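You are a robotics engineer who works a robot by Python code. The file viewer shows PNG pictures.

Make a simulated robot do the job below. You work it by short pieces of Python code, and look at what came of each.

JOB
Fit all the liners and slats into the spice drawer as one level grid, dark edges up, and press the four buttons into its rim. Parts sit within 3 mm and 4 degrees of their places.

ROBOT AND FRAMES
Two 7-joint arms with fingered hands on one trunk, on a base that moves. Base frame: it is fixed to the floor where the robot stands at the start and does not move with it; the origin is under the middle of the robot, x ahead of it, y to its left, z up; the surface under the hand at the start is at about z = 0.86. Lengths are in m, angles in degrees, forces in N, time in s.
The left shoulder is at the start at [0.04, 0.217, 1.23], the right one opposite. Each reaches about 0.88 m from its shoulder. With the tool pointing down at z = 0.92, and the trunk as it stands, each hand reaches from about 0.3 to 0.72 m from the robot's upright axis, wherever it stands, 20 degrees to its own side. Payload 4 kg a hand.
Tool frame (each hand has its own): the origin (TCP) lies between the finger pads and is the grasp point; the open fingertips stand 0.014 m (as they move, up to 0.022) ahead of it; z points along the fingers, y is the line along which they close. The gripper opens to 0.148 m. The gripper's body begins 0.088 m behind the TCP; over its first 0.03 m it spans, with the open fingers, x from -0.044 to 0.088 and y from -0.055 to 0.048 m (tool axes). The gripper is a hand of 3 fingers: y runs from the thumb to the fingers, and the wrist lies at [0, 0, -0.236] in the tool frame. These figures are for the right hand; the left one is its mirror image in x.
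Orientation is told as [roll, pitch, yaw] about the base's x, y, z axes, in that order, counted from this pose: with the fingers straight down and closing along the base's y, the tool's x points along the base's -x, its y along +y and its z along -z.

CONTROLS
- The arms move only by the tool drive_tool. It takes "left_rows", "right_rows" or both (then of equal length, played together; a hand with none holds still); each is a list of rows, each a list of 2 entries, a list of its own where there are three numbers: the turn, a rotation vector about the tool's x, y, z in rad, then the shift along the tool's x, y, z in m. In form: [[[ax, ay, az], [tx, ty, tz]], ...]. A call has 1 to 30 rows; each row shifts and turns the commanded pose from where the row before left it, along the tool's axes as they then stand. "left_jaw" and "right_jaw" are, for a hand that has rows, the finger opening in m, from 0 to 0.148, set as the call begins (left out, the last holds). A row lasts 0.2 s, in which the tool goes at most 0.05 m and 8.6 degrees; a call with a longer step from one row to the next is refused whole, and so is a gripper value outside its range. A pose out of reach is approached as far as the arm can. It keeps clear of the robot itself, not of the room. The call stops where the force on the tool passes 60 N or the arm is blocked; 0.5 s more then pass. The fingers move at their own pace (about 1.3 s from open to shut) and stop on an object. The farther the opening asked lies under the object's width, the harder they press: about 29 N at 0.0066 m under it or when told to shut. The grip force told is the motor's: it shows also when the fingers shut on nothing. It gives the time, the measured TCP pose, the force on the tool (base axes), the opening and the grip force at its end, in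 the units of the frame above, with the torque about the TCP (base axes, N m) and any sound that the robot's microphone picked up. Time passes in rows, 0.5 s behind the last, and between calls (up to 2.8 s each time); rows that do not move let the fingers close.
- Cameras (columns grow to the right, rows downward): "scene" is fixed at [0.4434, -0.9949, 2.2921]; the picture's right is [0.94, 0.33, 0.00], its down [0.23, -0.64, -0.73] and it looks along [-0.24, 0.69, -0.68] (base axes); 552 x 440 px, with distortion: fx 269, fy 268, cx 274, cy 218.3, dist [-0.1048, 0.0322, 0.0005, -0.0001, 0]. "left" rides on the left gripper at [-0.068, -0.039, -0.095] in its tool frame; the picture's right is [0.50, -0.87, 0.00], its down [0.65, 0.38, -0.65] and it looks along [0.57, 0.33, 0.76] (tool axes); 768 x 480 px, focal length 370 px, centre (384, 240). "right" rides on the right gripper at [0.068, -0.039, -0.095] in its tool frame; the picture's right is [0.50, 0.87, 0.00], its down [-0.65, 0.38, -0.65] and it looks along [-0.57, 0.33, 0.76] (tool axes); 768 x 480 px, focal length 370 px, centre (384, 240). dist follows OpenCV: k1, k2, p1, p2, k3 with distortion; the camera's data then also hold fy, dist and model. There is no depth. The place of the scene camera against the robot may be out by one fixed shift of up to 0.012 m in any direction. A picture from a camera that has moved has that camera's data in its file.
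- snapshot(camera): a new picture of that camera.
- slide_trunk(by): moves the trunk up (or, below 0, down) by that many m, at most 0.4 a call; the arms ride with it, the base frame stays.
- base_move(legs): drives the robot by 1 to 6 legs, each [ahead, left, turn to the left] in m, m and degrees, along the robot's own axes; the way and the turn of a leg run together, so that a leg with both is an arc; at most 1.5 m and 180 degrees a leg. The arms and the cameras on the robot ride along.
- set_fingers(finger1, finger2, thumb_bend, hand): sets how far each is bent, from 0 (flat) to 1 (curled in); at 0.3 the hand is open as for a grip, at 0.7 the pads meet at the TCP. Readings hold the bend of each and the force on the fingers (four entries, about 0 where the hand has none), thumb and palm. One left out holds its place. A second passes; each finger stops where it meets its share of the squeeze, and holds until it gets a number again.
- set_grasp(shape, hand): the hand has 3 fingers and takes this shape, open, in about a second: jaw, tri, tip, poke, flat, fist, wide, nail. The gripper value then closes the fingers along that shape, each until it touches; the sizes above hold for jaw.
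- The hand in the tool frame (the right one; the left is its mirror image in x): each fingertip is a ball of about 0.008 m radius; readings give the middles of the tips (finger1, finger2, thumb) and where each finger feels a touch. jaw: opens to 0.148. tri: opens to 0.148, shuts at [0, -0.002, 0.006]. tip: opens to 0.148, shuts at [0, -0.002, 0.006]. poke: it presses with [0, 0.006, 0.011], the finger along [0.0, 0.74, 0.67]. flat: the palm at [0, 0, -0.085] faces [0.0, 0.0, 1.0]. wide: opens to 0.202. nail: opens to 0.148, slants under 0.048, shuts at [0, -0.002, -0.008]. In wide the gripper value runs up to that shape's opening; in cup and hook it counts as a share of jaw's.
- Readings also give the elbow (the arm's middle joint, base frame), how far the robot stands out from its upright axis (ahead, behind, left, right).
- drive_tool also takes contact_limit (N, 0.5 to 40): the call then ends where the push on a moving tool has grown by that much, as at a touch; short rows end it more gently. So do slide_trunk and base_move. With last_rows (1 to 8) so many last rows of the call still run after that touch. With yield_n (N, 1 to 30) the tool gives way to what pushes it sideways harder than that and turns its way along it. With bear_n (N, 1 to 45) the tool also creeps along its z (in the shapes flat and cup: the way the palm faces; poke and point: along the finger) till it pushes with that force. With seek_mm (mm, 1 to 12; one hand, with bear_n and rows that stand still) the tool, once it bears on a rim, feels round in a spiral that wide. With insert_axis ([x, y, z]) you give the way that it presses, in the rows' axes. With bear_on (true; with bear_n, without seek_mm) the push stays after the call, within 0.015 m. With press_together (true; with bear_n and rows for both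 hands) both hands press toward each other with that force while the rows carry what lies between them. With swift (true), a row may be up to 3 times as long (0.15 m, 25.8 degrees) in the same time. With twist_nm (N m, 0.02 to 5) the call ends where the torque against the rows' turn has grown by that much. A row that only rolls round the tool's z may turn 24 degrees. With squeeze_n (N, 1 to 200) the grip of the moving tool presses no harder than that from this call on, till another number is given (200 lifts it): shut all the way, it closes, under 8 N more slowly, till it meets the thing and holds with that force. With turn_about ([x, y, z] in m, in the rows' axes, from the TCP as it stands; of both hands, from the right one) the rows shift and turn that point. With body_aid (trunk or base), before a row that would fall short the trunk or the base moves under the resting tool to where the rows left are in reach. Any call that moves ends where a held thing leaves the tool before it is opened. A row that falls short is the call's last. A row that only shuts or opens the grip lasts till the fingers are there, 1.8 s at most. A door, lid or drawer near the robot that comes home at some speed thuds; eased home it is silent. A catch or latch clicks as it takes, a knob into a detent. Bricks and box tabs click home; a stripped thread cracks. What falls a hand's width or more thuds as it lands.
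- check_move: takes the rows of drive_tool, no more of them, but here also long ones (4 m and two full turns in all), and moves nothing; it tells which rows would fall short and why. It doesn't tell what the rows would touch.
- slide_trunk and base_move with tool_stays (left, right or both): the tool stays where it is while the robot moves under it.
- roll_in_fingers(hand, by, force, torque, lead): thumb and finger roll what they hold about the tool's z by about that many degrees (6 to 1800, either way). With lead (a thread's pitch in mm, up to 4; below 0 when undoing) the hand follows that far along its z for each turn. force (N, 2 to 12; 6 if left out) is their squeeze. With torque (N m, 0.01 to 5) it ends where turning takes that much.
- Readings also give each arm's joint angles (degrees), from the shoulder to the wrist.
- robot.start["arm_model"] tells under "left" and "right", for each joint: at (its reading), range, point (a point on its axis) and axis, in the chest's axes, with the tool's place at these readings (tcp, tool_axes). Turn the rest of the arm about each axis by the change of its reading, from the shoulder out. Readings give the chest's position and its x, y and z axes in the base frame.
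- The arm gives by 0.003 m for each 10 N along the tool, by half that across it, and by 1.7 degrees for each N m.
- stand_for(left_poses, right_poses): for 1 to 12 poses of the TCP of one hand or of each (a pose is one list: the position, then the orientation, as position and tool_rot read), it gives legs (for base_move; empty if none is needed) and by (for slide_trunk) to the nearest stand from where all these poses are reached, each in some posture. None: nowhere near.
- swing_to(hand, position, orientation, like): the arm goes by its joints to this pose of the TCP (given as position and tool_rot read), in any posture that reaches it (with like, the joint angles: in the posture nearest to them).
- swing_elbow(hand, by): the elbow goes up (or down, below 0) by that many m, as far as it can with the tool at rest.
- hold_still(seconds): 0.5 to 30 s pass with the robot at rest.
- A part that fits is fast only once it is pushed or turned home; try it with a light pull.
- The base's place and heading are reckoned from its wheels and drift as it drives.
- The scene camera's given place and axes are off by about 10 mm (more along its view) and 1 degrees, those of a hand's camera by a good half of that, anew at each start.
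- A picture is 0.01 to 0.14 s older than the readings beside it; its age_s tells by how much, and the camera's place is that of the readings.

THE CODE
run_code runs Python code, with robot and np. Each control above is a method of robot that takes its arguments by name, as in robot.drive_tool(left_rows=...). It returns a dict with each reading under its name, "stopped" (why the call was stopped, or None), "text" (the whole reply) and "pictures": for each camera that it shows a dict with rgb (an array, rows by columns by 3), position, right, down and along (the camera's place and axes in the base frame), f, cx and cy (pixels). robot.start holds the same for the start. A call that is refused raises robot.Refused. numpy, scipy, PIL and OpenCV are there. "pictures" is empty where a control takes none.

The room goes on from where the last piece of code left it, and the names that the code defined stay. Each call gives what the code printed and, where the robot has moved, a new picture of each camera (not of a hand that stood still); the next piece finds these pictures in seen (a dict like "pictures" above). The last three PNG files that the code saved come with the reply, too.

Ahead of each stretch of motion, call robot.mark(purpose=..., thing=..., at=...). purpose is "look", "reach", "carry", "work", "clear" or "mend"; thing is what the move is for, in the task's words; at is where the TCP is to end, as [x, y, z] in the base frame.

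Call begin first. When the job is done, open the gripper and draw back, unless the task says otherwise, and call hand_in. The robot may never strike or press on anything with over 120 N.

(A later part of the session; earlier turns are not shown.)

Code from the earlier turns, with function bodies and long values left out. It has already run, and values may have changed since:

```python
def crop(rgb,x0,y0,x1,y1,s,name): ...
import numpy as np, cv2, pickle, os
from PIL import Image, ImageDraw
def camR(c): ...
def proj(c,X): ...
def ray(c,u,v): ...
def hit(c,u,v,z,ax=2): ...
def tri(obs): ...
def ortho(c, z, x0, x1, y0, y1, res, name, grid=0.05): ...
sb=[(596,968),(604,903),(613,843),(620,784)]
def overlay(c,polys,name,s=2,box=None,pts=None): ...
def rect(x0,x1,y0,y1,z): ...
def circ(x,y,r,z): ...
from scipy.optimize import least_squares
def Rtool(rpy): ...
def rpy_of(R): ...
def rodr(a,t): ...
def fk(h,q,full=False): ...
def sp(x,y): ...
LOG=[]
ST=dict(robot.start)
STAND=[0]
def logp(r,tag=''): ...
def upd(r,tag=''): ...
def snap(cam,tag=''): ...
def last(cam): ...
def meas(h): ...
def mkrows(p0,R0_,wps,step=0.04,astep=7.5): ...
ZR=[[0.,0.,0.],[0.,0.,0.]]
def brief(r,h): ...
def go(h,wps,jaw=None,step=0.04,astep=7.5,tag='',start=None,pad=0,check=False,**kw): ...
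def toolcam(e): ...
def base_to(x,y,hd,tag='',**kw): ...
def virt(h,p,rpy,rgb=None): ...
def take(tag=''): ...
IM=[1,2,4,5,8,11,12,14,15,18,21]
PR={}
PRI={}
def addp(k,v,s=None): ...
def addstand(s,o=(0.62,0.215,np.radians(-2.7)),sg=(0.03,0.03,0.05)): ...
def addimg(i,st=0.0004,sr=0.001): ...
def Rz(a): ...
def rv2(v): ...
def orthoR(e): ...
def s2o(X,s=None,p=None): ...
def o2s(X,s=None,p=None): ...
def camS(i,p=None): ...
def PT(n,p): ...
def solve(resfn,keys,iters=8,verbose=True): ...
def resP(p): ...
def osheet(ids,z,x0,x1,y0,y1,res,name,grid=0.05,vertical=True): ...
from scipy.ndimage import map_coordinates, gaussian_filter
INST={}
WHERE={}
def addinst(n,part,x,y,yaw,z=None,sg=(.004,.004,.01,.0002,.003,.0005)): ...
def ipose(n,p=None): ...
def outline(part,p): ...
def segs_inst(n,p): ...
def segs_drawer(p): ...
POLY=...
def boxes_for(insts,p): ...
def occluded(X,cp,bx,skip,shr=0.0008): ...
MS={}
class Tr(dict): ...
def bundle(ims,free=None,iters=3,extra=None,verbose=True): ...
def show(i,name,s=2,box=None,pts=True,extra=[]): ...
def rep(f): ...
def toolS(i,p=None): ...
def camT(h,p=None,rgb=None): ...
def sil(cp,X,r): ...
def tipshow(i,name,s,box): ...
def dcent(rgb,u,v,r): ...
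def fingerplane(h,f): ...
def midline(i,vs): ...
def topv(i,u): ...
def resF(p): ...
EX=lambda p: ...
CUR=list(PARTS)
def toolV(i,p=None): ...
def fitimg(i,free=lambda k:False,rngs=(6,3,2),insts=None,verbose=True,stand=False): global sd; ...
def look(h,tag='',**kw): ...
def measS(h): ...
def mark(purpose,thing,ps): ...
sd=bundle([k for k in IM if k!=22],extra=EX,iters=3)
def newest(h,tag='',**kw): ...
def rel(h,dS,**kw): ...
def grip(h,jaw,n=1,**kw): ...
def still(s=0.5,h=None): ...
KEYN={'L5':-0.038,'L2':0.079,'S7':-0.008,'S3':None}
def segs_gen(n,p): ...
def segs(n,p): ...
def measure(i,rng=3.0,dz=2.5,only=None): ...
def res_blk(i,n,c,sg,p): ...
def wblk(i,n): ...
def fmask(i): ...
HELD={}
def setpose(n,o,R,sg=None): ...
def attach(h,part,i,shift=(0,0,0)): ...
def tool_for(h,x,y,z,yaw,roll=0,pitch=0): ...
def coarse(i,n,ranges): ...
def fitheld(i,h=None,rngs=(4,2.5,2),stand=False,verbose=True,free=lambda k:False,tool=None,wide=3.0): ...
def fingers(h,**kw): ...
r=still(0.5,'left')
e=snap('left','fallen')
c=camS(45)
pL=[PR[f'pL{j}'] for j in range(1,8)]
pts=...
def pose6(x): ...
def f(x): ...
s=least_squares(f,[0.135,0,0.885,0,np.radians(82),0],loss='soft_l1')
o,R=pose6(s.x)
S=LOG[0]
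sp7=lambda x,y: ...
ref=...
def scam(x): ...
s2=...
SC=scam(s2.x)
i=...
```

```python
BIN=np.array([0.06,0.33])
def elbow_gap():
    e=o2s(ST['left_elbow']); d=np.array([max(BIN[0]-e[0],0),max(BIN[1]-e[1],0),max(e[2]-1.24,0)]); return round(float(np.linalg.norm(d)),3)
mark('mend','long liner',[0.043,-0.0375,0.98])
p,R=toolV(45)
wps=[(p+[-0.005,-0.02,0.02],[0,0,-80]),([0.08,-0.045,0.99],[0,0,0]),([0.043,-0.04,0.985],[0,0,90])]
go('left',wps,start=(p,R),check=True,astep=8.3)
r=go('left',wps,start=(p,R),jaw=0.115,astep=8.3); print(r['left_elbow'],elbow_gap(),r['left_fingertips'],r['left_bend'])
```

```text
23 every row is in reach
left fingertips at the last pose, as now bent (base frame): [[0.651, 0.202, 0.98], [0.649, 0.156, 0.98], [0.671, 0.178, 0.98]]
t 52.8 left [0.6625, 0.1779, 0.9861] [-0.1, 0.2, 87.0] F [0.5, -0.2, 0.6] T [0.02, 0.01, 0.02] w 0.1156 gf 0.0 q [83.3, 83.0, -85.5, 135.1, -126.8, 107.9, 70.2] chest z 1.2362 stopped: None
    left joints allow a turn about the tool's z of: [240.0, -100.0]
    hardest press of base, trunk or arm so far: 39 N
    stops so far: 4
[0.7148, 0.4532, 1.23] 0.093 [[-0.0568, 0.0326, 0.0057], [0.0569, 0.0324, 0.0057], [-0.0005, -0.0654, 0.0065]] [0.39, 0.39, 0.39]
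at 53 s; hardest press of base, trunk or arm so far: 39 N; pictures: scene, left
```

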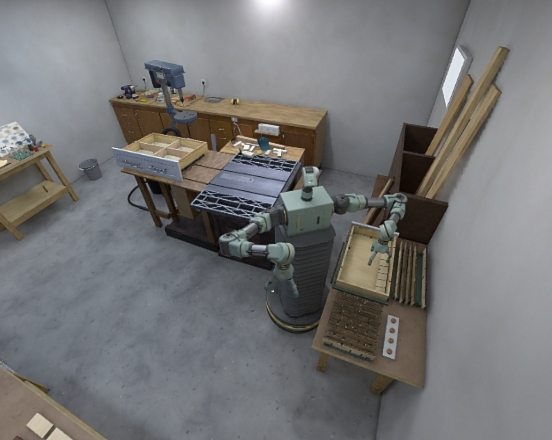

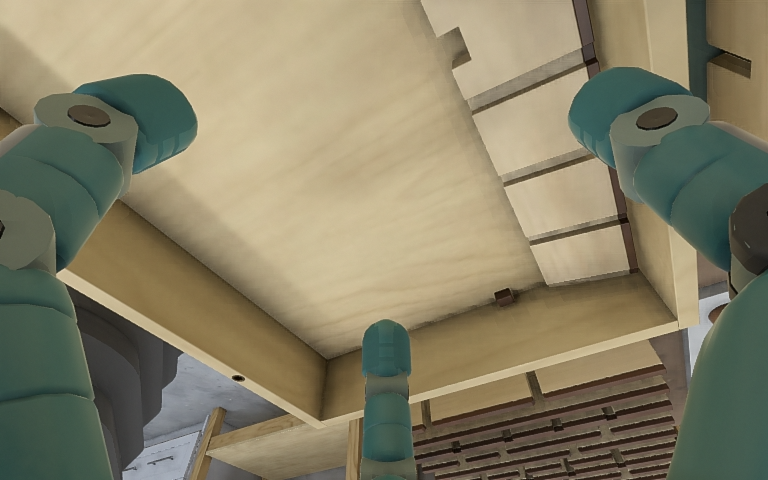

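```python
POLY[('left',3)]=[[(0,135),(35,100),(80,88),(100,73),(170,73),(198,110),(195,148),(135,178),(120,205),(57,275),(80,330),(112,480),(0,480)],[(568,100),(595,68),(650,66),(710,100),(712,120),(768,148),(768,480),(665,480),(700,330),(735,285),(625,195),(608,165),(572,140)],[(360,335),(375,318),(398,318),(412,340),(416,480),(358,480)]]
def fmask(i):
    e=LOG[i]
    if '_m' not in e:
        m=np.zeros((480,768),np.uint8); h=e['cam']; c=camT(h)
        for t in e['tips']:
            t=np.array(t); r=np.hypot(t[0],t[1]); er=np.array([t[0],t[1],0])/max(r,1e-6)
            k=e['tips'].index(list(t)) if False else None
        sx=-1 if h=='left' else 1
        for t,er in zip(e['tips'],([sx*.866,.5,0],[-sx*.866,.5,0],[0,-1,0])):
            t=np.array(t); er=np.array(er); r=t@er; lat=t-er*r; lat[2]=0
            j3=er*np.interp(r,[0,.023,.082],[.018,.036,.078])+[0,0,np.interp(r,[0,.023,.082],[-.009,-.013,-.017])]+lat*.8
            j2=er*np.interp(r,[0,.023,.05,.082],[.043,.053,.063,.067])+[0,0,np.interp(r,[0,.023,.082],[-.036,-.041,-.047])]+lat*.5
            j1=er*.036+[0,0,-.088]
            for a,b,ra,rb in ((t,j3,.0095,.012),(j3,j2,.012,.0135),(j2,j1,.0135,.014)):
                pts=[]
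                for X,rr in((a,ra),(b,rb)):
                    S_=sil(c['position'],X,rr); S_=S_[(S_-c['position'])@c['along']>0.004]
                    if len(S_): pts.append(np.clip(proj(c,S_),-3000,3000))
                if pts: cv2.fillConvexPoly(m,cv2.convexHull(np.concatenate(pts).astype(np.int32)),1)
        if h=='right': cv2.fillPoly(m,[np.array([(285,480),(320,458),(385,448),(450,458),(495,480)],np.int32)],1)
        f=e['rgb'].astype(int); teal=((f[...,1]-f[...,0]>28)&(f[...,2]-f[...,0]>25)&(f[...,1]>85)).astype(np.uint8)
        teal=cv2.morphologyEx(teal,cv2.MORPH_OPEN,np.ones((7,7),np.uint8))
        e['_m']=cv2.dilate(m,np.ones((3,3),np.uint8))|cv2.dilate(teal,np.ones((9,9),np.uint8))
        e['_f']=[gaussian_filter(e['rgb'][...,k].astype(float),0.5) for k in range(3)]
    return e['_m']
i,p,R=newest('left','turned'); c=camS(i)
show(i,'a.png'); crop(LOG[i]['rgb'],470,230,690,340,6,'b.png')
m=fmask(i); im=LOG[i]['rgb'].copy(); im[m>0]//=2; Image.fromarray(im).save('c.png')
```

```text
logged [(47, 'scene'), (48, 'right'), (49, 'left')]
n 916 median |r| 0.172 {49: (916, 0.17)}
img 49 tool(vision) [ 0.0413 -0.0424  0.9861] [-0.19  0.2  90.18] minus reading [ 0.  -1.8 -0. ] [-0.09 -0.    0.1 ]
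at 53 s; hardest press of base, trunk or arm so far: 39 N; pictures: a.png, b.png, c.png
```

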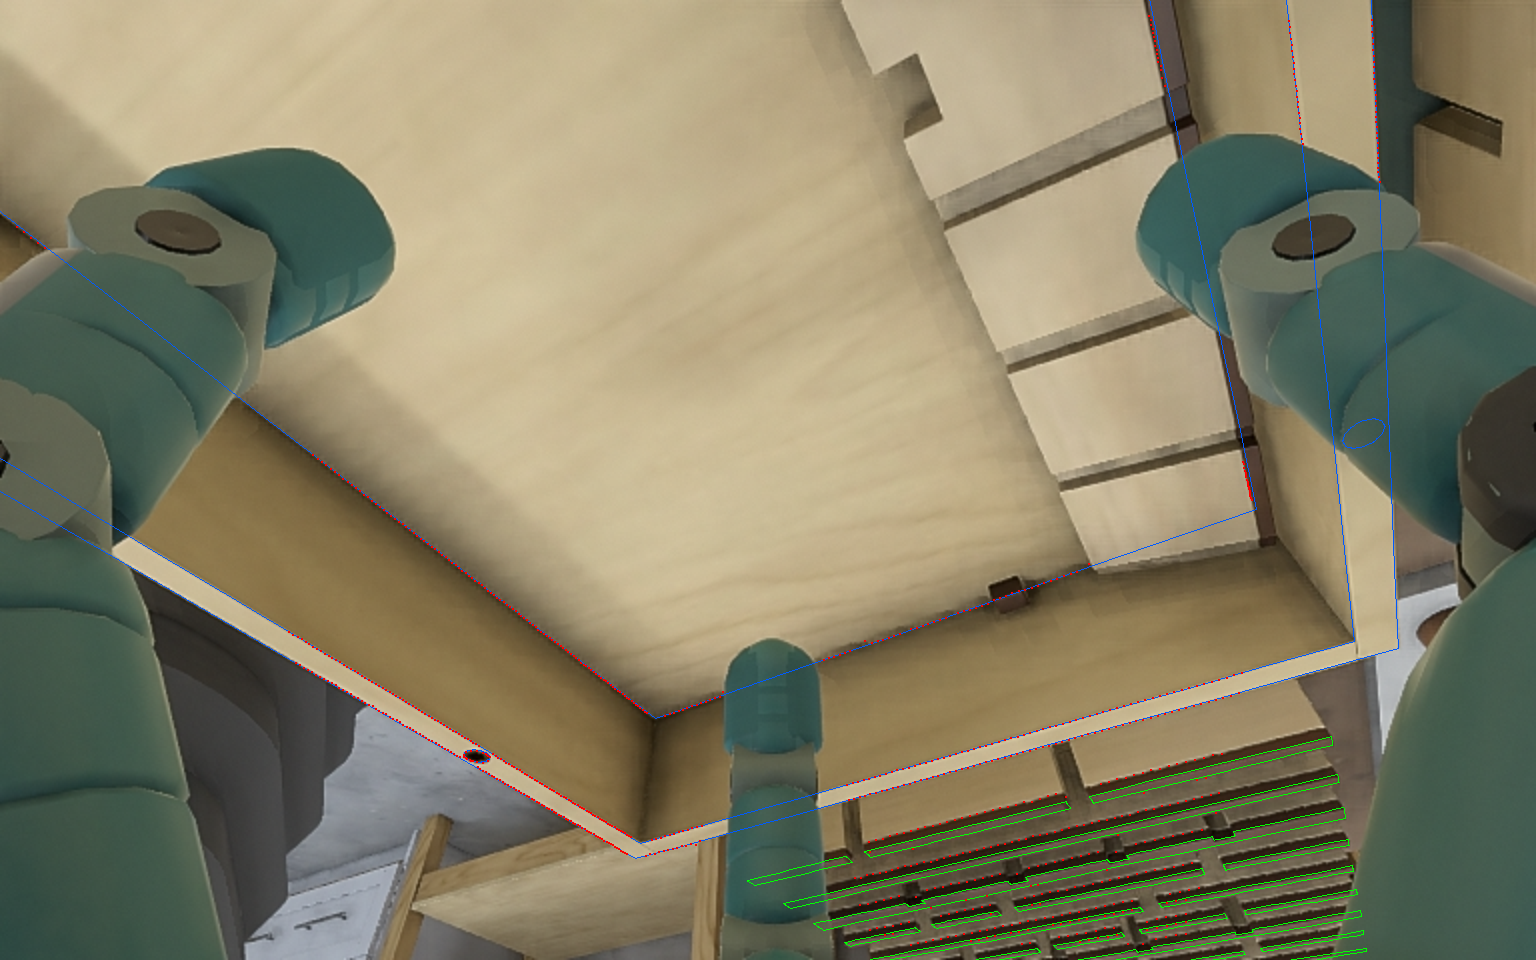

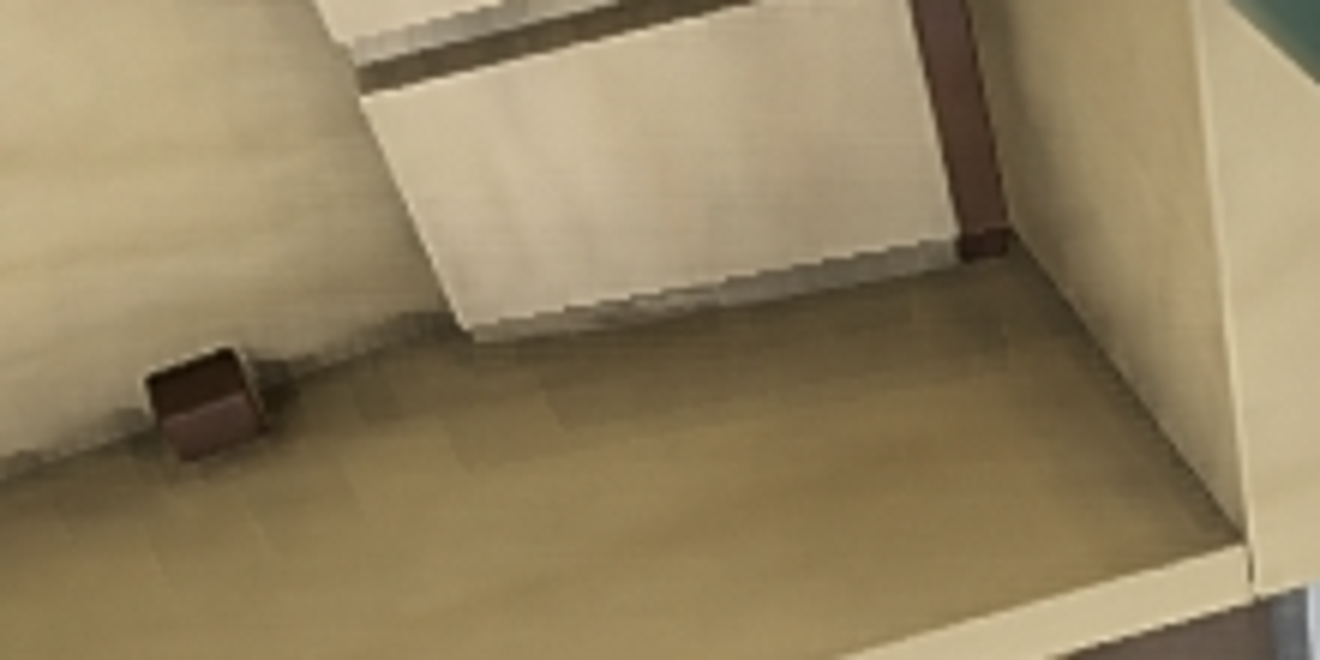

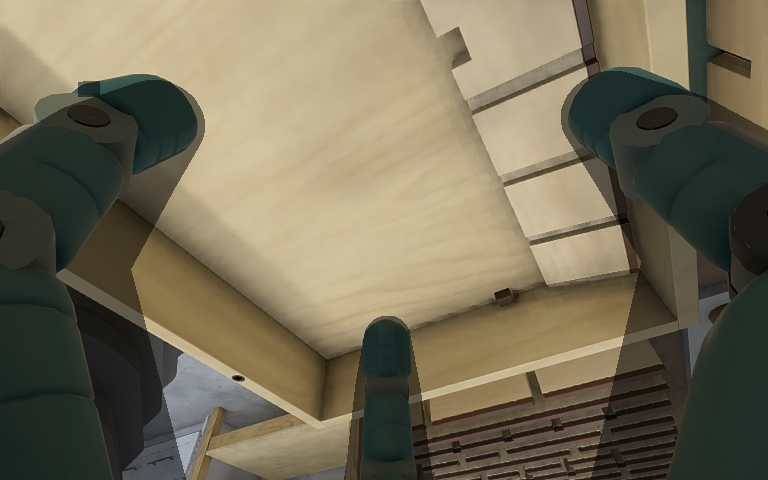

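```python
c=camS(49); g=lambda x,y:(470+x/6-.5,230+y/6-.5)
print('key floor corners',hit(c,*g(145,380),PR['zf']),hit(c,*g(232,346),PR['zf']))
print('key top',[np.round(hit(c,*g(*q),PR['zf']+.008),4) for q in [(158,422),(246,391),(266,427),(182,460)]])
c45=camS(45)
pts2=[((pL[2]-.0045,.06),(945,229)),((pL[2]+.0045,.06),(931,203)),((pL[2]-.0045,0),(1199,124)),((pL[1]-.0045,.06),(1009,374)),((pL[1]+.0045,.06),(1000,353)),((pL[0]-.0045,.06),(1060,492)),((pL[0]-.0045,0),(1258,444)),((-0.038+.008,.06),(872,78)),((-0.038-.008,.06),(904,139)),((-.2265,0),(1275,536))]
def pose6(x): return np.array(x[:3]),Rz(np.pi/2+x[3])@rv2([0,x[5],0])@rv2([x[4],0,0])
def f(x):
    o,R=pose6(x); return np.concatenate([proj(cc,o+R@np.array([u,.006,-d]))-(np.array(uv)/2-.25) for cc,pp in((c45,pts),(c,pts2)) for (u,d),uv in pp])
s=least_squares(f,[0.135,0,0.885,0,np.radians(82),0],loss='soft_l1'); print(np.round(s.x[:3],4),np.degrees(s.x[3:]),np.round(s.fun,1))
o,R=pose6(s.x)
for u in(-.239,0,.239): print(u,'back-top',np.round(o+R@[u,-.006,0],4),'front-top',np.round(o+R@[u,.006,0],4),'back-bottom',np.round(o+R@[u,-.006,-.06],4))
# outline of the end (rabbet surface v=+0.001) and of the key notch
def onface(c,uv,v):
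    d=ray(c,*uv); n=R[:,1]; t=((o+R[:,1]*v-c['position'])@n)/(d@n); return np.round(R.T@(c['position']+d*t-o),4)
print([onface(c,g(*q),.001) for q in [(1007,255),(900,275),(800,292),(700,308),(600,326),(478,342)]])
print([onface(c,np.array(q)/2-.25,.006) for q in [(918,53),(943,118)]])
```

```text
key floor corners [ 0.03776057 -0.22975141  0.87125614] [ 0.05032399 -0.22915311  0.87125614]
key top [array([ 0.0379, -0.229 ,  0.8793]), array([ 0.0501, -0.229 ,  0.8793]), array([ 0.0501, -0.2377,  0.8793]), array([ 0.038 , -0.2386,  0.8793])]
[0.1386 0.0009 0.8883] [-0.17591094 79.4823056   0.31458387] [-2.2  1.8  2.1 -0.9  1.5 -2.3 -3.1  1.4  0.4 -0.5  0.9 -0.6 -3.5 -0.7
 -1.1  0.7 -1.6 -0.1  0.8 -1.1 -0.7  0.5 -0.3 -1.3  0.3 -2.4 -0.9  0.3
 -1.4 -0.4 -0.4  0.5  1.2 -0.2  1.1 -2.6 -0.8 -1.2  1.2 -0.7]
-0.239 back-top [ 0.139  -0.2382  0.8837] front-top [ 0.1368 -0.2381  0.8955] back-bottom [ 0.08   -0.238   0.8728]
0 back-top [1.397e-01 8.000e-04 8.824e-01] front-top [0.1375 0.0009 0.8942] back-bottom [0.0807 0.0009 0.8714]
0.239 back-top [0.1404 0.2398 0.8811] front-top [0.1383 0.2399 0.8929] back-bottom [0.0815 0.2399 0.8701]
[array([-0.2384,  0.001 , -0.0005]), array([-0.2383,  0.001 , -0.0116]), array([-0.2379,  0.001 , -0.0224]), array([-0.2373,  0.001 , -0.0335]), array([-0.2371,  0.001 , -0.045 ]), array([-0.2356,  0.001 , -0.0594])]
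[array([-0.0309,  0.006 , -0.0497]), array([-0.0464,  0.006 , -0.0499])]
at 53 s; hardest press of base, trunk or arm so far: 39 N; pictures: none, as the robot has not moved
```

```python
KEYN['S3']=0.044
def base_to(x,y,hd,tag='',**kw):
    x0,y0,h0=ST['robot x, y, heading']; th=np.radians(hd-h0)
    d=np.array([x-x0,y-y0]); a=np.radians(h0)+th/2
    k=np.sinc(th/2/np.pi)
    leg=[float((np.cos(a)*d[0]+np.sin(a)*d[1])/k),float((-np.sin(a)*d[0]+np.cos(a)*d[1])/k),float(hd-h0)]
    r=robot.base_move(legs=[leg],**kw); s=STAND[0]; STAND[0]+=1; upd(r,tag)
    addstand(s+1,(PR[f's{s}_x'],PR[f's{s}_y'],PR[f's{s}_a']),(0.005,0.005,0.01))
    print('leg',np.round(leg,3),'->',r['robot x, y, heading'],'stopped',r['stopped'],'elbow gap',elbow_gap()); brief(r,'left'); brief(r,'right'); return r
def newstand(ids,verbose=True):
    s=STAND[0]
    for i in ids:
        if f'i{i}_tx' not in PR: addimg(i,0.0007,0.0014)
        WHERE[i]=list(CUR)
    global sd
    for rng in (12,8,5,3,2):
        for i in ids: MS[i]=measure(i,rng)
        sd=bundle(ids,free=lambda k:k.startswith(tuple([f's{s}_']+[f'i{i}_' for i in ids])),verbose=rng==2)
    for i in ids:
        if i not in IM: IM.append(i)
    rep(lambda k:k.startswith(f's{s}_'))
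    for a,q in zip('xya',(0.0007,0.0007,0.0014)): PRI[f's{s}_{a}']=PR[f's{s}_{a}']
mark('mend','long liner',[0.043,-0.04,0.985])
r=base_to(0.177,0.227,-3.0,tool_stays='left')
```

```text
leg [-0.  -0.  52.4] -> [0.1768, 0.2236, -3.6] stopped None elbow gap 0.142
t 60.5 left [0.6618, 0.1724, 0.9877] [0.1, 0.2, 86.5] F [-0.5, 0.4, 0.4] T [-0.01, 0.02, 0.0] w 0.1156 gf 0.1 q [88.8, 10.1, -90.3, 90.1, -125.9, 108.2, 45.5] chest z 1.235 stopped: None
    hardest press of base, trunk or arm so far: 39 N
    stops so far: 4
t 60.5 right [0.611, -0.0675, 1.1698] [0.0, 0.1, -3.7] F [-0.4, -0.2, -0.6] T [0.0, -0.03, 0.02] w 0.1479 gf 0.1 q [113.6, 49.3, -90.6, 105.4, -116.2, 128.0, 102.3] chest z 1.235 stopped: None
    hardest press of base, trunk or arm so far: 39 N
    stops so far: 4
at 61 s; hardest press of base, trunk or arm so far: 39 N; pictures: scene, right, left
```

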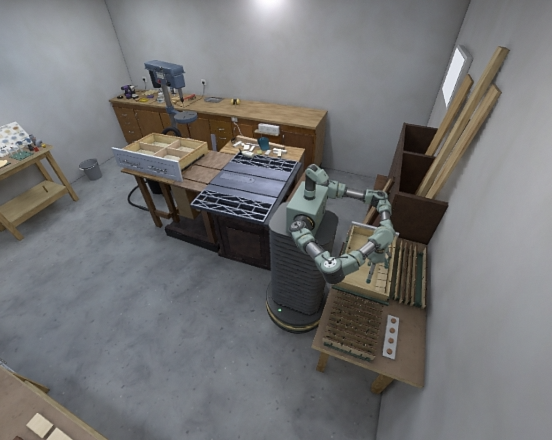

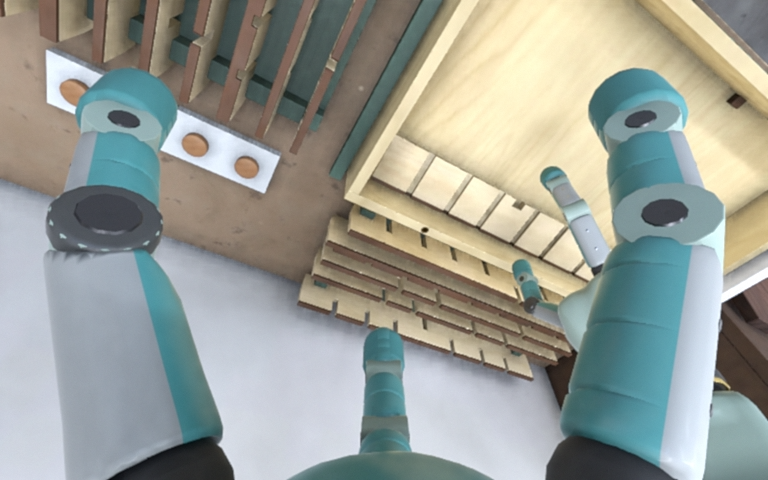

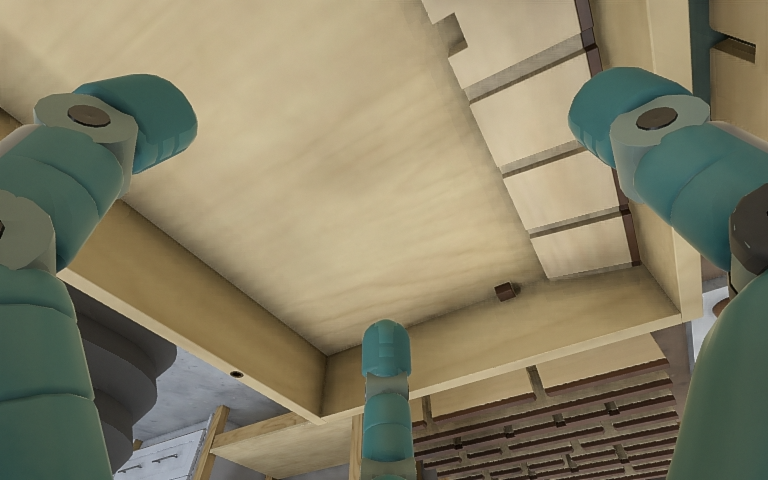

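```python
take('home2'); iR=last('right')['id']; iL=last('left')['id']
INST['L5f']='L5'; setpose('L5f',np.array([0.1386,0.0005,0.888]),Rz(np.pi/2)@rv2([np.radians(79.5),0,0]),(.002,.002,.01,.002,.03,.01))
import inspect
_m0=measure
def measure(i,rng=3.0,dz=2.5,only=None):
    D=_m0(i,rng,dz,only); cp=camS(i)['position']
    for n in list(D):
        if n!='D' and n[-1]!='+':
            o,R=ipose(n)
            if (cp-o)@R[:,2]<0:
                D[n]=D[n][D[n][:,2]>0]
                if not len(D[n]): del D[n]
    return D
CUR+=['L5f','L5f+']
newstand([iR,iL])
for i in (45,49): WHERE[i]=list(CUR)
GOOD=[1,2,4,5,8,11,12,14,15,18,21,25,45,49,iR,iL]
for rng in (3,2):
    for i in (45,49,iR,iL): MS[i]=measure(i,rng)
    sd=bundle(GOOD,extra=EX,iters=3)
rep(lambda k:k.startswith(('left','right','z','s3','s4','L5f')) or k in('a','b','LlL'))
for i in (49,iL,iR): p,R=toolV(i); p2,R2=toolS(i); print(i,np.round(p,4),np.round((p-p2)*1e3,1))
show(iR,'a.png',pts=False)
```

```text
logged [(50, 'scene'), (51, 'right'), (52, 'left')]
n 2536 median |r| 0.184 {51: (1466, 0.15), 52: (1070, 0.22)}
s4_x 0.6238(0.0005); s4_y 0.2201(0.0005); s4_a -0.0543(0.0010)
n 17407 median |r| 0.144 {1: (1646, 0.16), 2: (216, 0.13), 4: (1387, 0.15), 5: (435, 0.09), 8: (791, 0.11), 11: (1445, 0.14), 12: (1421, 0.13), 14: (605, 0.19), 15: (1467, 0.14), 18: (1174, 0.11), 21: (1099, 0.18), 25: (735, 0.21), 45: (1184, 0.2), 49: (1119, 0.13), 51: (1537, 0.14), 52: (1146, 0.14)}
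n 17334 median |r| 0.139 {1: (1646, 0.16), 2: (216, 0.13), 4: (1387, 0.15), 5: (435, 0.09), 8: (791, 0.11), 11: (1445, 0.14), 12: (1421, 0.14), 14: (605, 0.19), 15: (1467, 0.13), 18: (1174, 0.11), 21: (1099, 0.17), 25: (735, 0.21), 45: (1281, 0.19), 49: (1045, 0.11), 51: (1527, 0.14), 52: (1060, 0.12)}
left_tx -0.0004(0.0001); left_rx -0.0048(0.0005); left_ty -0.0006(0.0005); left_ry -0.0027(0.0007); left_tz 0.0115(0.0006); left_rz 0.0141(0.0007); right_tx -0.0012(0.0001); right_rx 0.0024(0.0007); right_ty 0.0019(0.0005); right_ry 0.0106(0.0008); right_tz -0.0095(0.0007); right_rz 0.0044(0.0008); s3_x 0.6233(0.0003); s3_y 0.2211(0.0003); s3_a -0.0530(0.0008); a 0.1398(0.0001); b 0.2397(0.0002); zr 0.9317(0.0008); zf 0.8712(0.0008); zb 0.8756(0.0024); LlL 0.4784(0.0005); zt 0.9249(0.0008); left_eb -0.0422(0.0220); right_eb -0.1082(0.0135); s4_x 0.6236(0.0006); s4_y 0.2204(0.0005); s4_a -0.0532(0.0013); L5f.x 0.1419(0.0001); L5f.y 0.0005(0.0002); L5f.yaw 1.5678(0.0009); L5f.dz -0.0357(0.0002); L5f.roll 1.3711(0.0036); L5f.pitch 0.0031(0.0010)
49 [ 0.0416 -0.0425  0.986 ] [ 0.2 -1.4 -0.1]
52 [ 0.0413 -0.0476  0.986 ] [ 0.6 -1.7 -1.7]
51 [ 0.0021 -0.2887  1.1704] [-0.6 -0.5  0.6]
at 61 s; hardest press of base, trunk or arm so far: 39 N; pictures: a.png
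```

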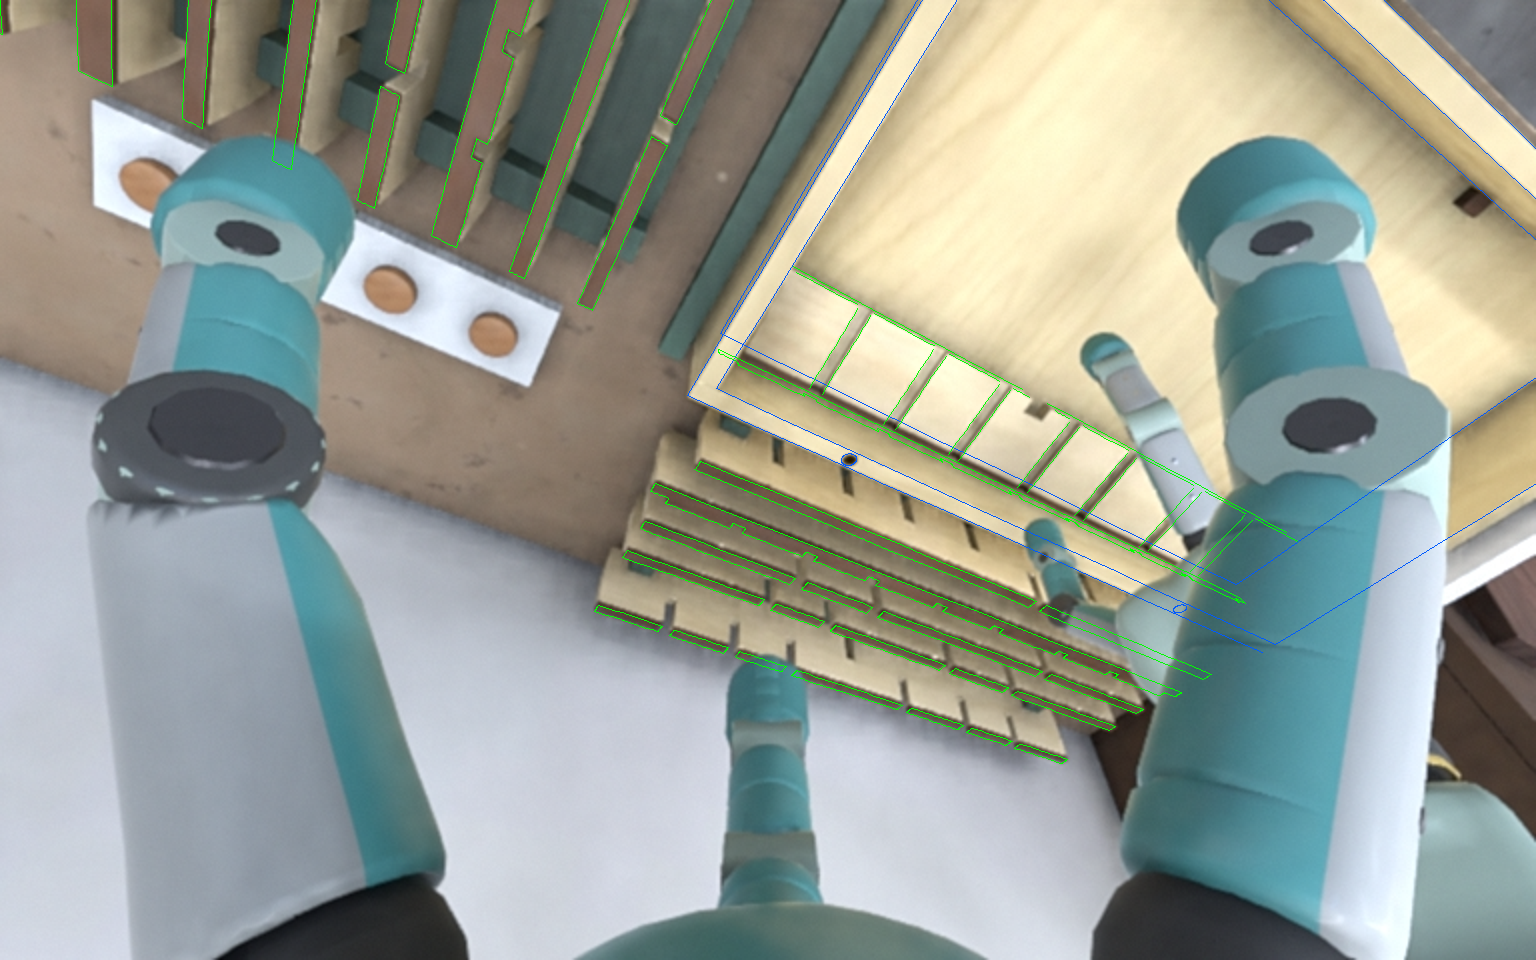

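```python
def Ry(a): return rv2([0,np.radians(a),0])
Rf=Rtool([0,0,90]); zf=PR['zf']
p,R=toolV(iL)
# reach test of the later tipping pose
Rtip=Ry(-60)@Rf; print('tool z when tipped',Rtip[:,2])
go('left',[([0.051,0.019,0.91],Rf),([0.05,0.019,0.887],Ry(5.4)@Rf),([0.085,0.019,0.885],Rtip),([0.115,0.019,0.885],Rtip)],start=(p,R),check=True)
mark('mend','long liner',[0.020,0.019,0.896])
r=fingers('left',finger1=0.657,finger2=0.657,thumb_bend=0.376)
r=go('left',[([0.050,0.019,0.945],Rf,0.03),([0.051,0.019,0.909],Rf,0.015)],start=(p,R))
i,p,R=look('left','pre drag'); print(np.round([p+R@np.array(t) for t in r['left_fingertips']],4))
```

```text
tool z when tipped [ 0.8660254  0.        -0.5      ]
14 left hand would fall short: row 11, 12, 13 (row 11: joint 3, 5 at its end (1 is at the shoulder); short by 0.002 m and 4.0 degrees; another posture of the arm reaches the last pose; with body_aid the robot looks for a place from which the rows are in reach)
left fingertips at the last pose, as now bent (base frame): [[0.731, 0.294, 0.854], [0.725, 0.181, 0.854], [0.777, 0.235, 0.939]]
t 62.5 left [0.6614, 0.1745, 0.9865] [0.1, 0.2, 86.6] F [0.3, -0.1, 0.0] T [0.02, -0.02, 0.02] w 0.0651 gf 0.0 q [88.8, 10.6, -90.3, 90.5, -126.0, 108.2, 45.6] chest z 1.235 stopped: None
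    hardest press of base, trunk or arm so far: 39 N
    stops so far: 4
   tips [[-0.016, 0.009, 0.0057], [0.0147, 0.0094, 0.0062], [0.0009, -0.0706, 0.0064]] ff [0.0, 0.1, 0.1, 0.0, 0.0, 0.0] bend [0.65, 0.65, 0.39] None
t 64.2 left [0.6735, 0.2418, 0.9105] [0.5, -0.2, 86.9] F [-0.2, -1.0, -0.5] T [-0.03, 0.03, -0.02] w 0.0651 gf 0.1 q [81.7, 19.2, -93.9, 93.4, -129.6, 101.3, 44.2] chest z 1.235 stopped: None
    left joints allow a turn about the tool's z of: [220.0, -150.0]
    hardest press of base, trunk or arm so far: 39 N
    stops so far: 4
n 439 median |r| 0.138 {53: (439, 0.14)}
img 53 tool(vision) [0.0493 0.0221 0.9101] [ 0.27 -0.14 90.  ] minus reading [ 0.6 -1.9 -0.4] [-0.23  0.06  0.06]
[[0.0403 0.0381 0.9045]
 [0.0399 0.0074 0.9039]
 [0.1199 0.0212 0.9034]]
at 64 s; hardest press of base, trunk or arm so far: 39 N; pictures: scene, left
```

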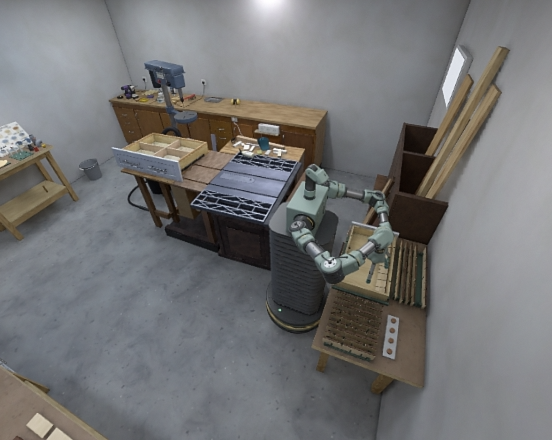

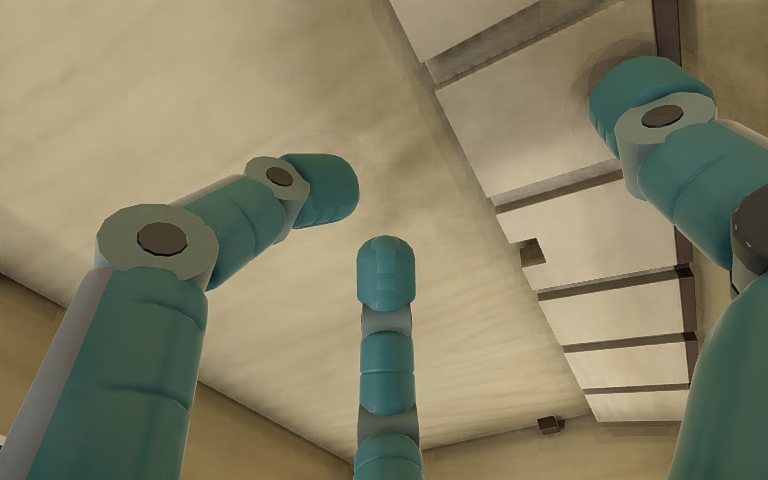

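```python
p,R=toolV(53)
p1=np.array([0.0490,0.0200,0.9035])
r=go('left',[(p1,Rf)],start=(p,R),step=0.004,contact_limit=3); print(r['left_finger forces'])
pp,Rr=measS('left')
stp=lambda d:[[0.,0.,0.],[float(a) for a in Rf.T@np.array(d)]]
rows=[ZR]*2+[stp([-0.003,0,0])]*4+[ZR]*2+[stp([-0.004,0,0])]*5
r=robot.drive_tool(left_rows=rows,bear_n=8); upd(r); brief(r,'left'); print(r['left_fingertips'],r['left_finger forces'],r.get('left_touch'))
i=snap('left','dragged')['id']; CUR.remove('L5f'); CUR.remove('L5f+'); p,R=fitimg(i); show(i,'a.png',pts=False)
```

```text
t 65.4 left [0.6736, 0.2393, 0.9047] [-0.4, -0.1, 87.1] F [-0.7, -0.2, 1.3] T [0.0, -0.11, 0.03] w 0.0747 gf 0.3 q [81.0, 19.2, -94.0, 93.7, -130.6, 100.4, 45.1] chest z 1.235 stopped: stopped in row 2 (left hand): the force on the tool changed by as much as was asked; the commanded pose now lies on the row's line, as far along as the tool got
    left joints allow a turn about the tool's z of: [220.0, -150.0]
    hardest press of base, trunk or arm so far: 39 N
    stops so far: 4
    stopped in row 2 (left hand): the force on the tool changed by as much as was asked; the commanded pose now lies on the row's line, as far along as the tool got
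[0.0, 0.0, 0.1, 0.0, 1.3, 0.0]
t 68.6 left [0.6419, 0.2416, 0.8982] [-0.6, 0.1, 87.0] F [0.0, 1.4, 3.1] T [-0.04, -0.29, 0.0] w 0.0681 gf 1.9 q [79.7, 20.7, -94.5, 101.2, -133.1, 100.9, 51.1] chest z 1.2353 stopped: None
    left joints allow a turn about the tool's z of: [230.0, -140.0]
    hardest press of base, trunk or arm so far: 39 N
    stops so far: 4
[[-0.016, 0.009, 0.0057], [0.0147, 0.0094, 0.0062], [0.0004, -0.0728, 0.0052]] [0.0, 0.0, 0.0, 0.1, 3.7, 0.0] [None, None, [0.0005, -0.0793, 0.0117]]
n 154 median |r| 0.073 {54: (154, 0.07)}
img 54 tool(vision) [0.0177 0.0209 0.8974] [-0.59  0.12 90.14] minus reading [ 0.5 -1.2 -0.8] [0.01 0.02 0.09]
at 69 s; hardest press of base, trunk or arm so far: 39 N; pictures: scene, left, a.png
```

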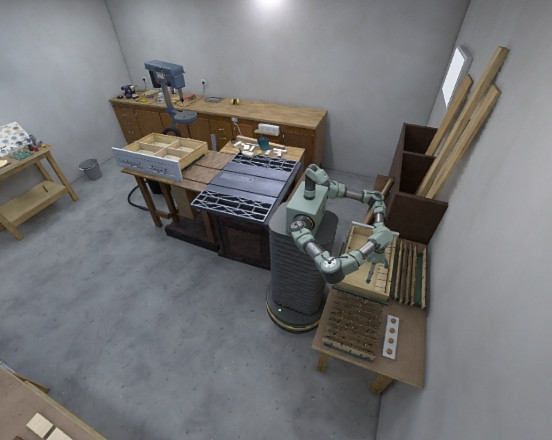

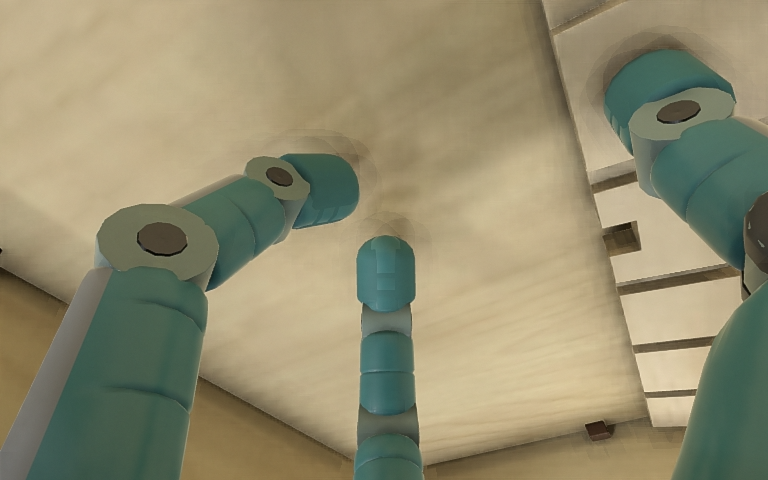

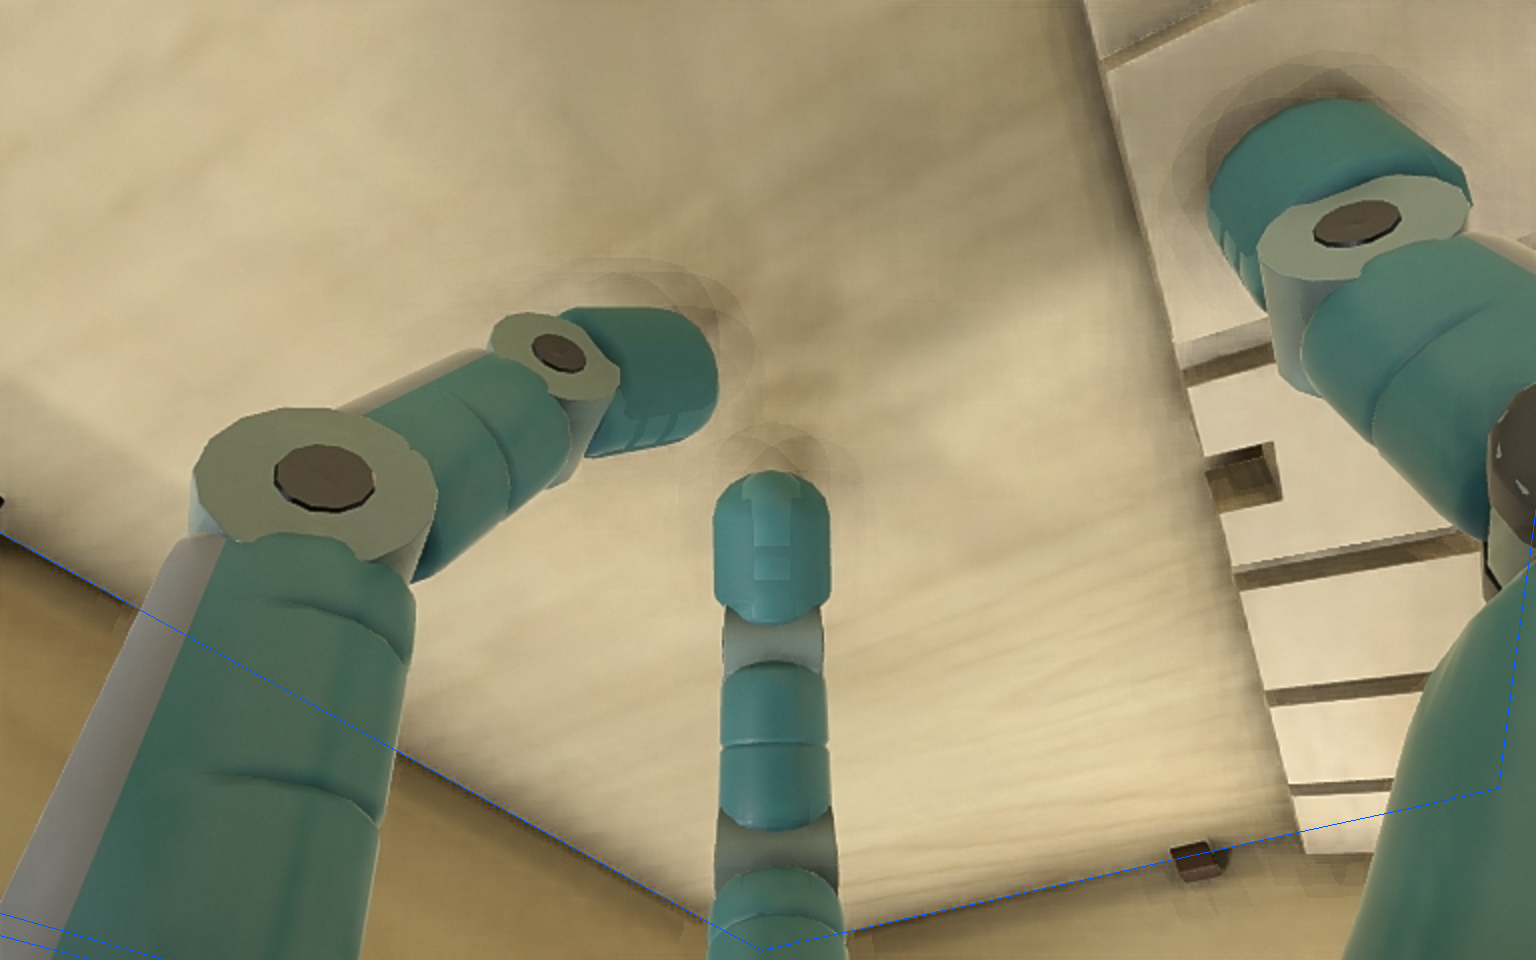

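```python
c=camS(54)
print('bottom edge',[np.round(hit(c,x/2-.25,y/2-.25,zf+.0118),4) for x,y in [(1110,73),(1183,386),(1241,590),(1270,706),(1293,796)]])
r=rel('left',[0,0,0.008],step=0.008)
r=fingers('left',finger1=0.2,finger2=0.2,thumb_bend=0.2)
```

```text
bottom edge [array([0.0788, 0.0422, 0.883 ]), array([ 0.0778, -0.0107,  0.883 ]), array([ 0.0786, -0.0708,  0.883 ]), array([ 0.0785, -0.1224,  0.883 ]), array([ 0.0785, -0.1783,  0.883 ])]
t 69.5 left [0.6416, 0.2413, 0.9042] [0.1, 0.1, 87.1] F [0.6, 0.1, -0.2] T [0.0, -0.01, -0.02] w 0.0683 gf 0.0 q [80.4, 20.7, -94.2, 101.2, -132.0, 101.6, 50.6] chest z 1.2356 stopped: None
    left joints allow a turn about the tool's z of: [230.0, -140.0]
    hardest press of base, trunk or arm so far: 39 N
    stops so far: 4
t 70.9 left [0.6418, 0.2412, 0.9043] [0.1, 0.1, 87.0] F [-0.3, 0.2, 0.3] T [0.01, -0.02, -0.03] w 0.144 gf 0.1 q [80.4, 20.7, -94.2, 101.1, -132.0, 101.6, 50.5] chest z 1.2356 stopped: None
    hardest press of base, trunk or arm so far: 39 N
    stops so far: 4
   tips [[-0.0772, 0.0439, 0.0023], [0.0762, 0.0435, 0.0014], [0.0002, -0.0955, -0.001]] ff [0.0, 0.1, 0.1, 0.1, 0.0, 0.1] bend [0.25, 0.25, 0.21] None
at 71 s; hardest press of base, trunk or arm so far: 39 N; pictures: scene, left
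```

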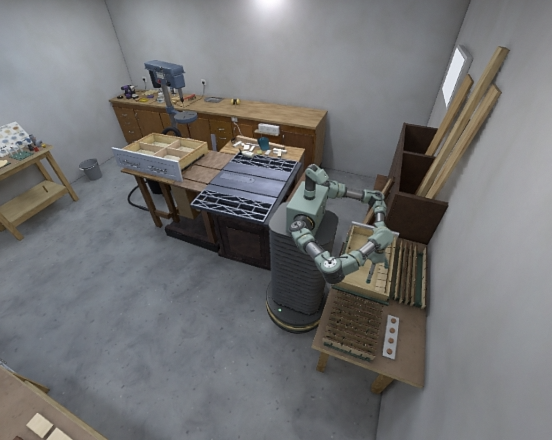

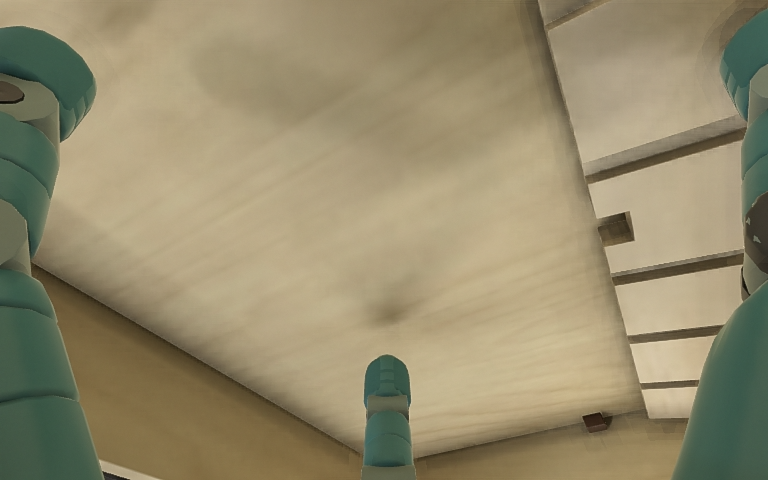

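```python
r=still(0.5,'left'); th=np.array(r['left_fingertips'][2])
i,p,R=look('left','splayed'); X=p+R@th; print(X)
face=lambda x:0.8942-(0.1375-x)*0.185
dz=X[2]-(face(X[0])+0.0065); print('gap',dz)
r=go('left',[(p+[0,0,-dz-0.002],Rf)],start=(p,R),step=0.004,contact_limit=2); print(r['left_fingertips'][2],r.get('left_touch'))
r=robot.drive_tool(left_rows=[ZR]*3+[stp([-0.002,0,0])]*3,bear_n=8,bear_on=True); upd(r); brief(r,'left'); print(r['left_fingertips'][2],r['left_finger forces'],r.get('left_touch'))
r=still(0.6,'left'); print(r['left_mean force'],r.get('left_touch'))
i,p,R=look('left','pull'); 
```

```text
t 71.5 left [0.6418, 0.2412, 0.9043] [0.1, 0.1, 87.0] F [0.5, -0.3, 0.3] T [-0.01, -0.01, -0.05] w 0.1466 gf 0.1 q [80.4, 20.7, -94.2, 101.1, -132.0, 101.6, 50.5] chest z 1.2356 stopped: None
    hardest press of base, trunk or arm so far: 39 N
    stops so far: 4
   tips [[-0.0812, 0.046, 0.0012], [0.0813, 0.0465, 0.0002], [0.0002, -0.0941, -0.0009]] ff [0.1, 0.0, 0.1, 0.1, 0.0, 0.1] bend [0.2, 0.2, 0.14]
n 219 median |r| 0.063 {55: (219, 0.06)}
img 55 tool(vision) [0.0169 0.0208 0.9034] [5.000e-02 9.000e-02 9.021e+01] minus reading [-0.2 -0.9 -0.9] [-0.05 -0.01  0.16]
[0.11102499 0.0209556  0.90426559]
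gap 0.008463463498897594
t 72.9 left [0.6408, 0.2408, 0.8974] [-0.1, 0.0, 86.9] F [-0.5, 1.1, 0.6] T [0.01, -0.11, 0.0] w 0.1468 gf 0.5 q [79.7, 20.5, -94.5, 100.8, -132.7, 100.9, 50.8] chest z 1.2356 stopped: stopped in row 3 (left hand): the force on the tool changed by as much as was asked; the commanded pose now lies on the row's line, as far along as the tool got
    left joints allow a turn about the tool's z of: [230.0, -140.0]
    hardest press of base, trunk or arm so far: 39 N
    stops so far: 4
    stopped in row 3 (left hand): the force on the tool changed by as much as was asked; the commanded pose now lies on the row's line, as far along as the tool got
[0.0002, -0.0941, -0.0009] [None, None, [0.0001, -0.0954, 0.0073]]
t 74.5 left [0.637, 0.2417, 0.8938] [-0.9, 0.1, 87.1] F [1.2, -0.2, 4.6] T [-0.03, -0.5, 0.01] w 0.149 gf 2.3 q [79.1, 20.8, -94.8, 102.3, -134.0, 100.6, 52.4] chest z 1.2356 stopped: None
    left joints allow a turn about the tool's z of: [240.0, -140.0]
    hardest press of base, trunk or arm so far: 39 N
    stops so far: 4
[-0.0003, -0.0961, -0.0009] [0.1, 0.0, 0.0, 0.0, 4.5, 0.0] [None, None, [0.0009, -0.0981, 0.0056]]
t 75.1 left [0.6362, 0.241, 0.8924] [-1.0, 0.1, 87.1] F [1.4, 0.8, 6.4] T [-0.02, -0.56, 0.05] w 0.1494 gf 2.9 q [79.1, 20.8, -94.8, 102.4, -134.2, 100.5, 52.6] chest z 1.2359 stopped: None
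    hardest press of base, trunk or arm so far: 39 N
    stops so far: 4
   tips [[-0.0812, 0.046, 0.0012], [0.0813, 0.0465, 0.0002], [-0.0003, -0.0961, -0.0009]] ff [0.0, 0.0, 0.0, 0.1, 5.4, 0.1] bend [0.2, 0.2, 0.19]
[1.19, 0.16, 4.95] [None, None, [-0.0004, -0.0985, 0.0045]]
n 215 median |r| 0.082 {56: (215, 0.08)}
img 56 tool(vision) [0.012  0.0203 0.8921] [-1.16  0.2  90.22] minus reading [ 0.5 -0.9 -0.3] [-0.16  0.1   0.07]
at 75 s; hardest press of base, trunk or arm so far: 39 N; pictures: scene, left
```

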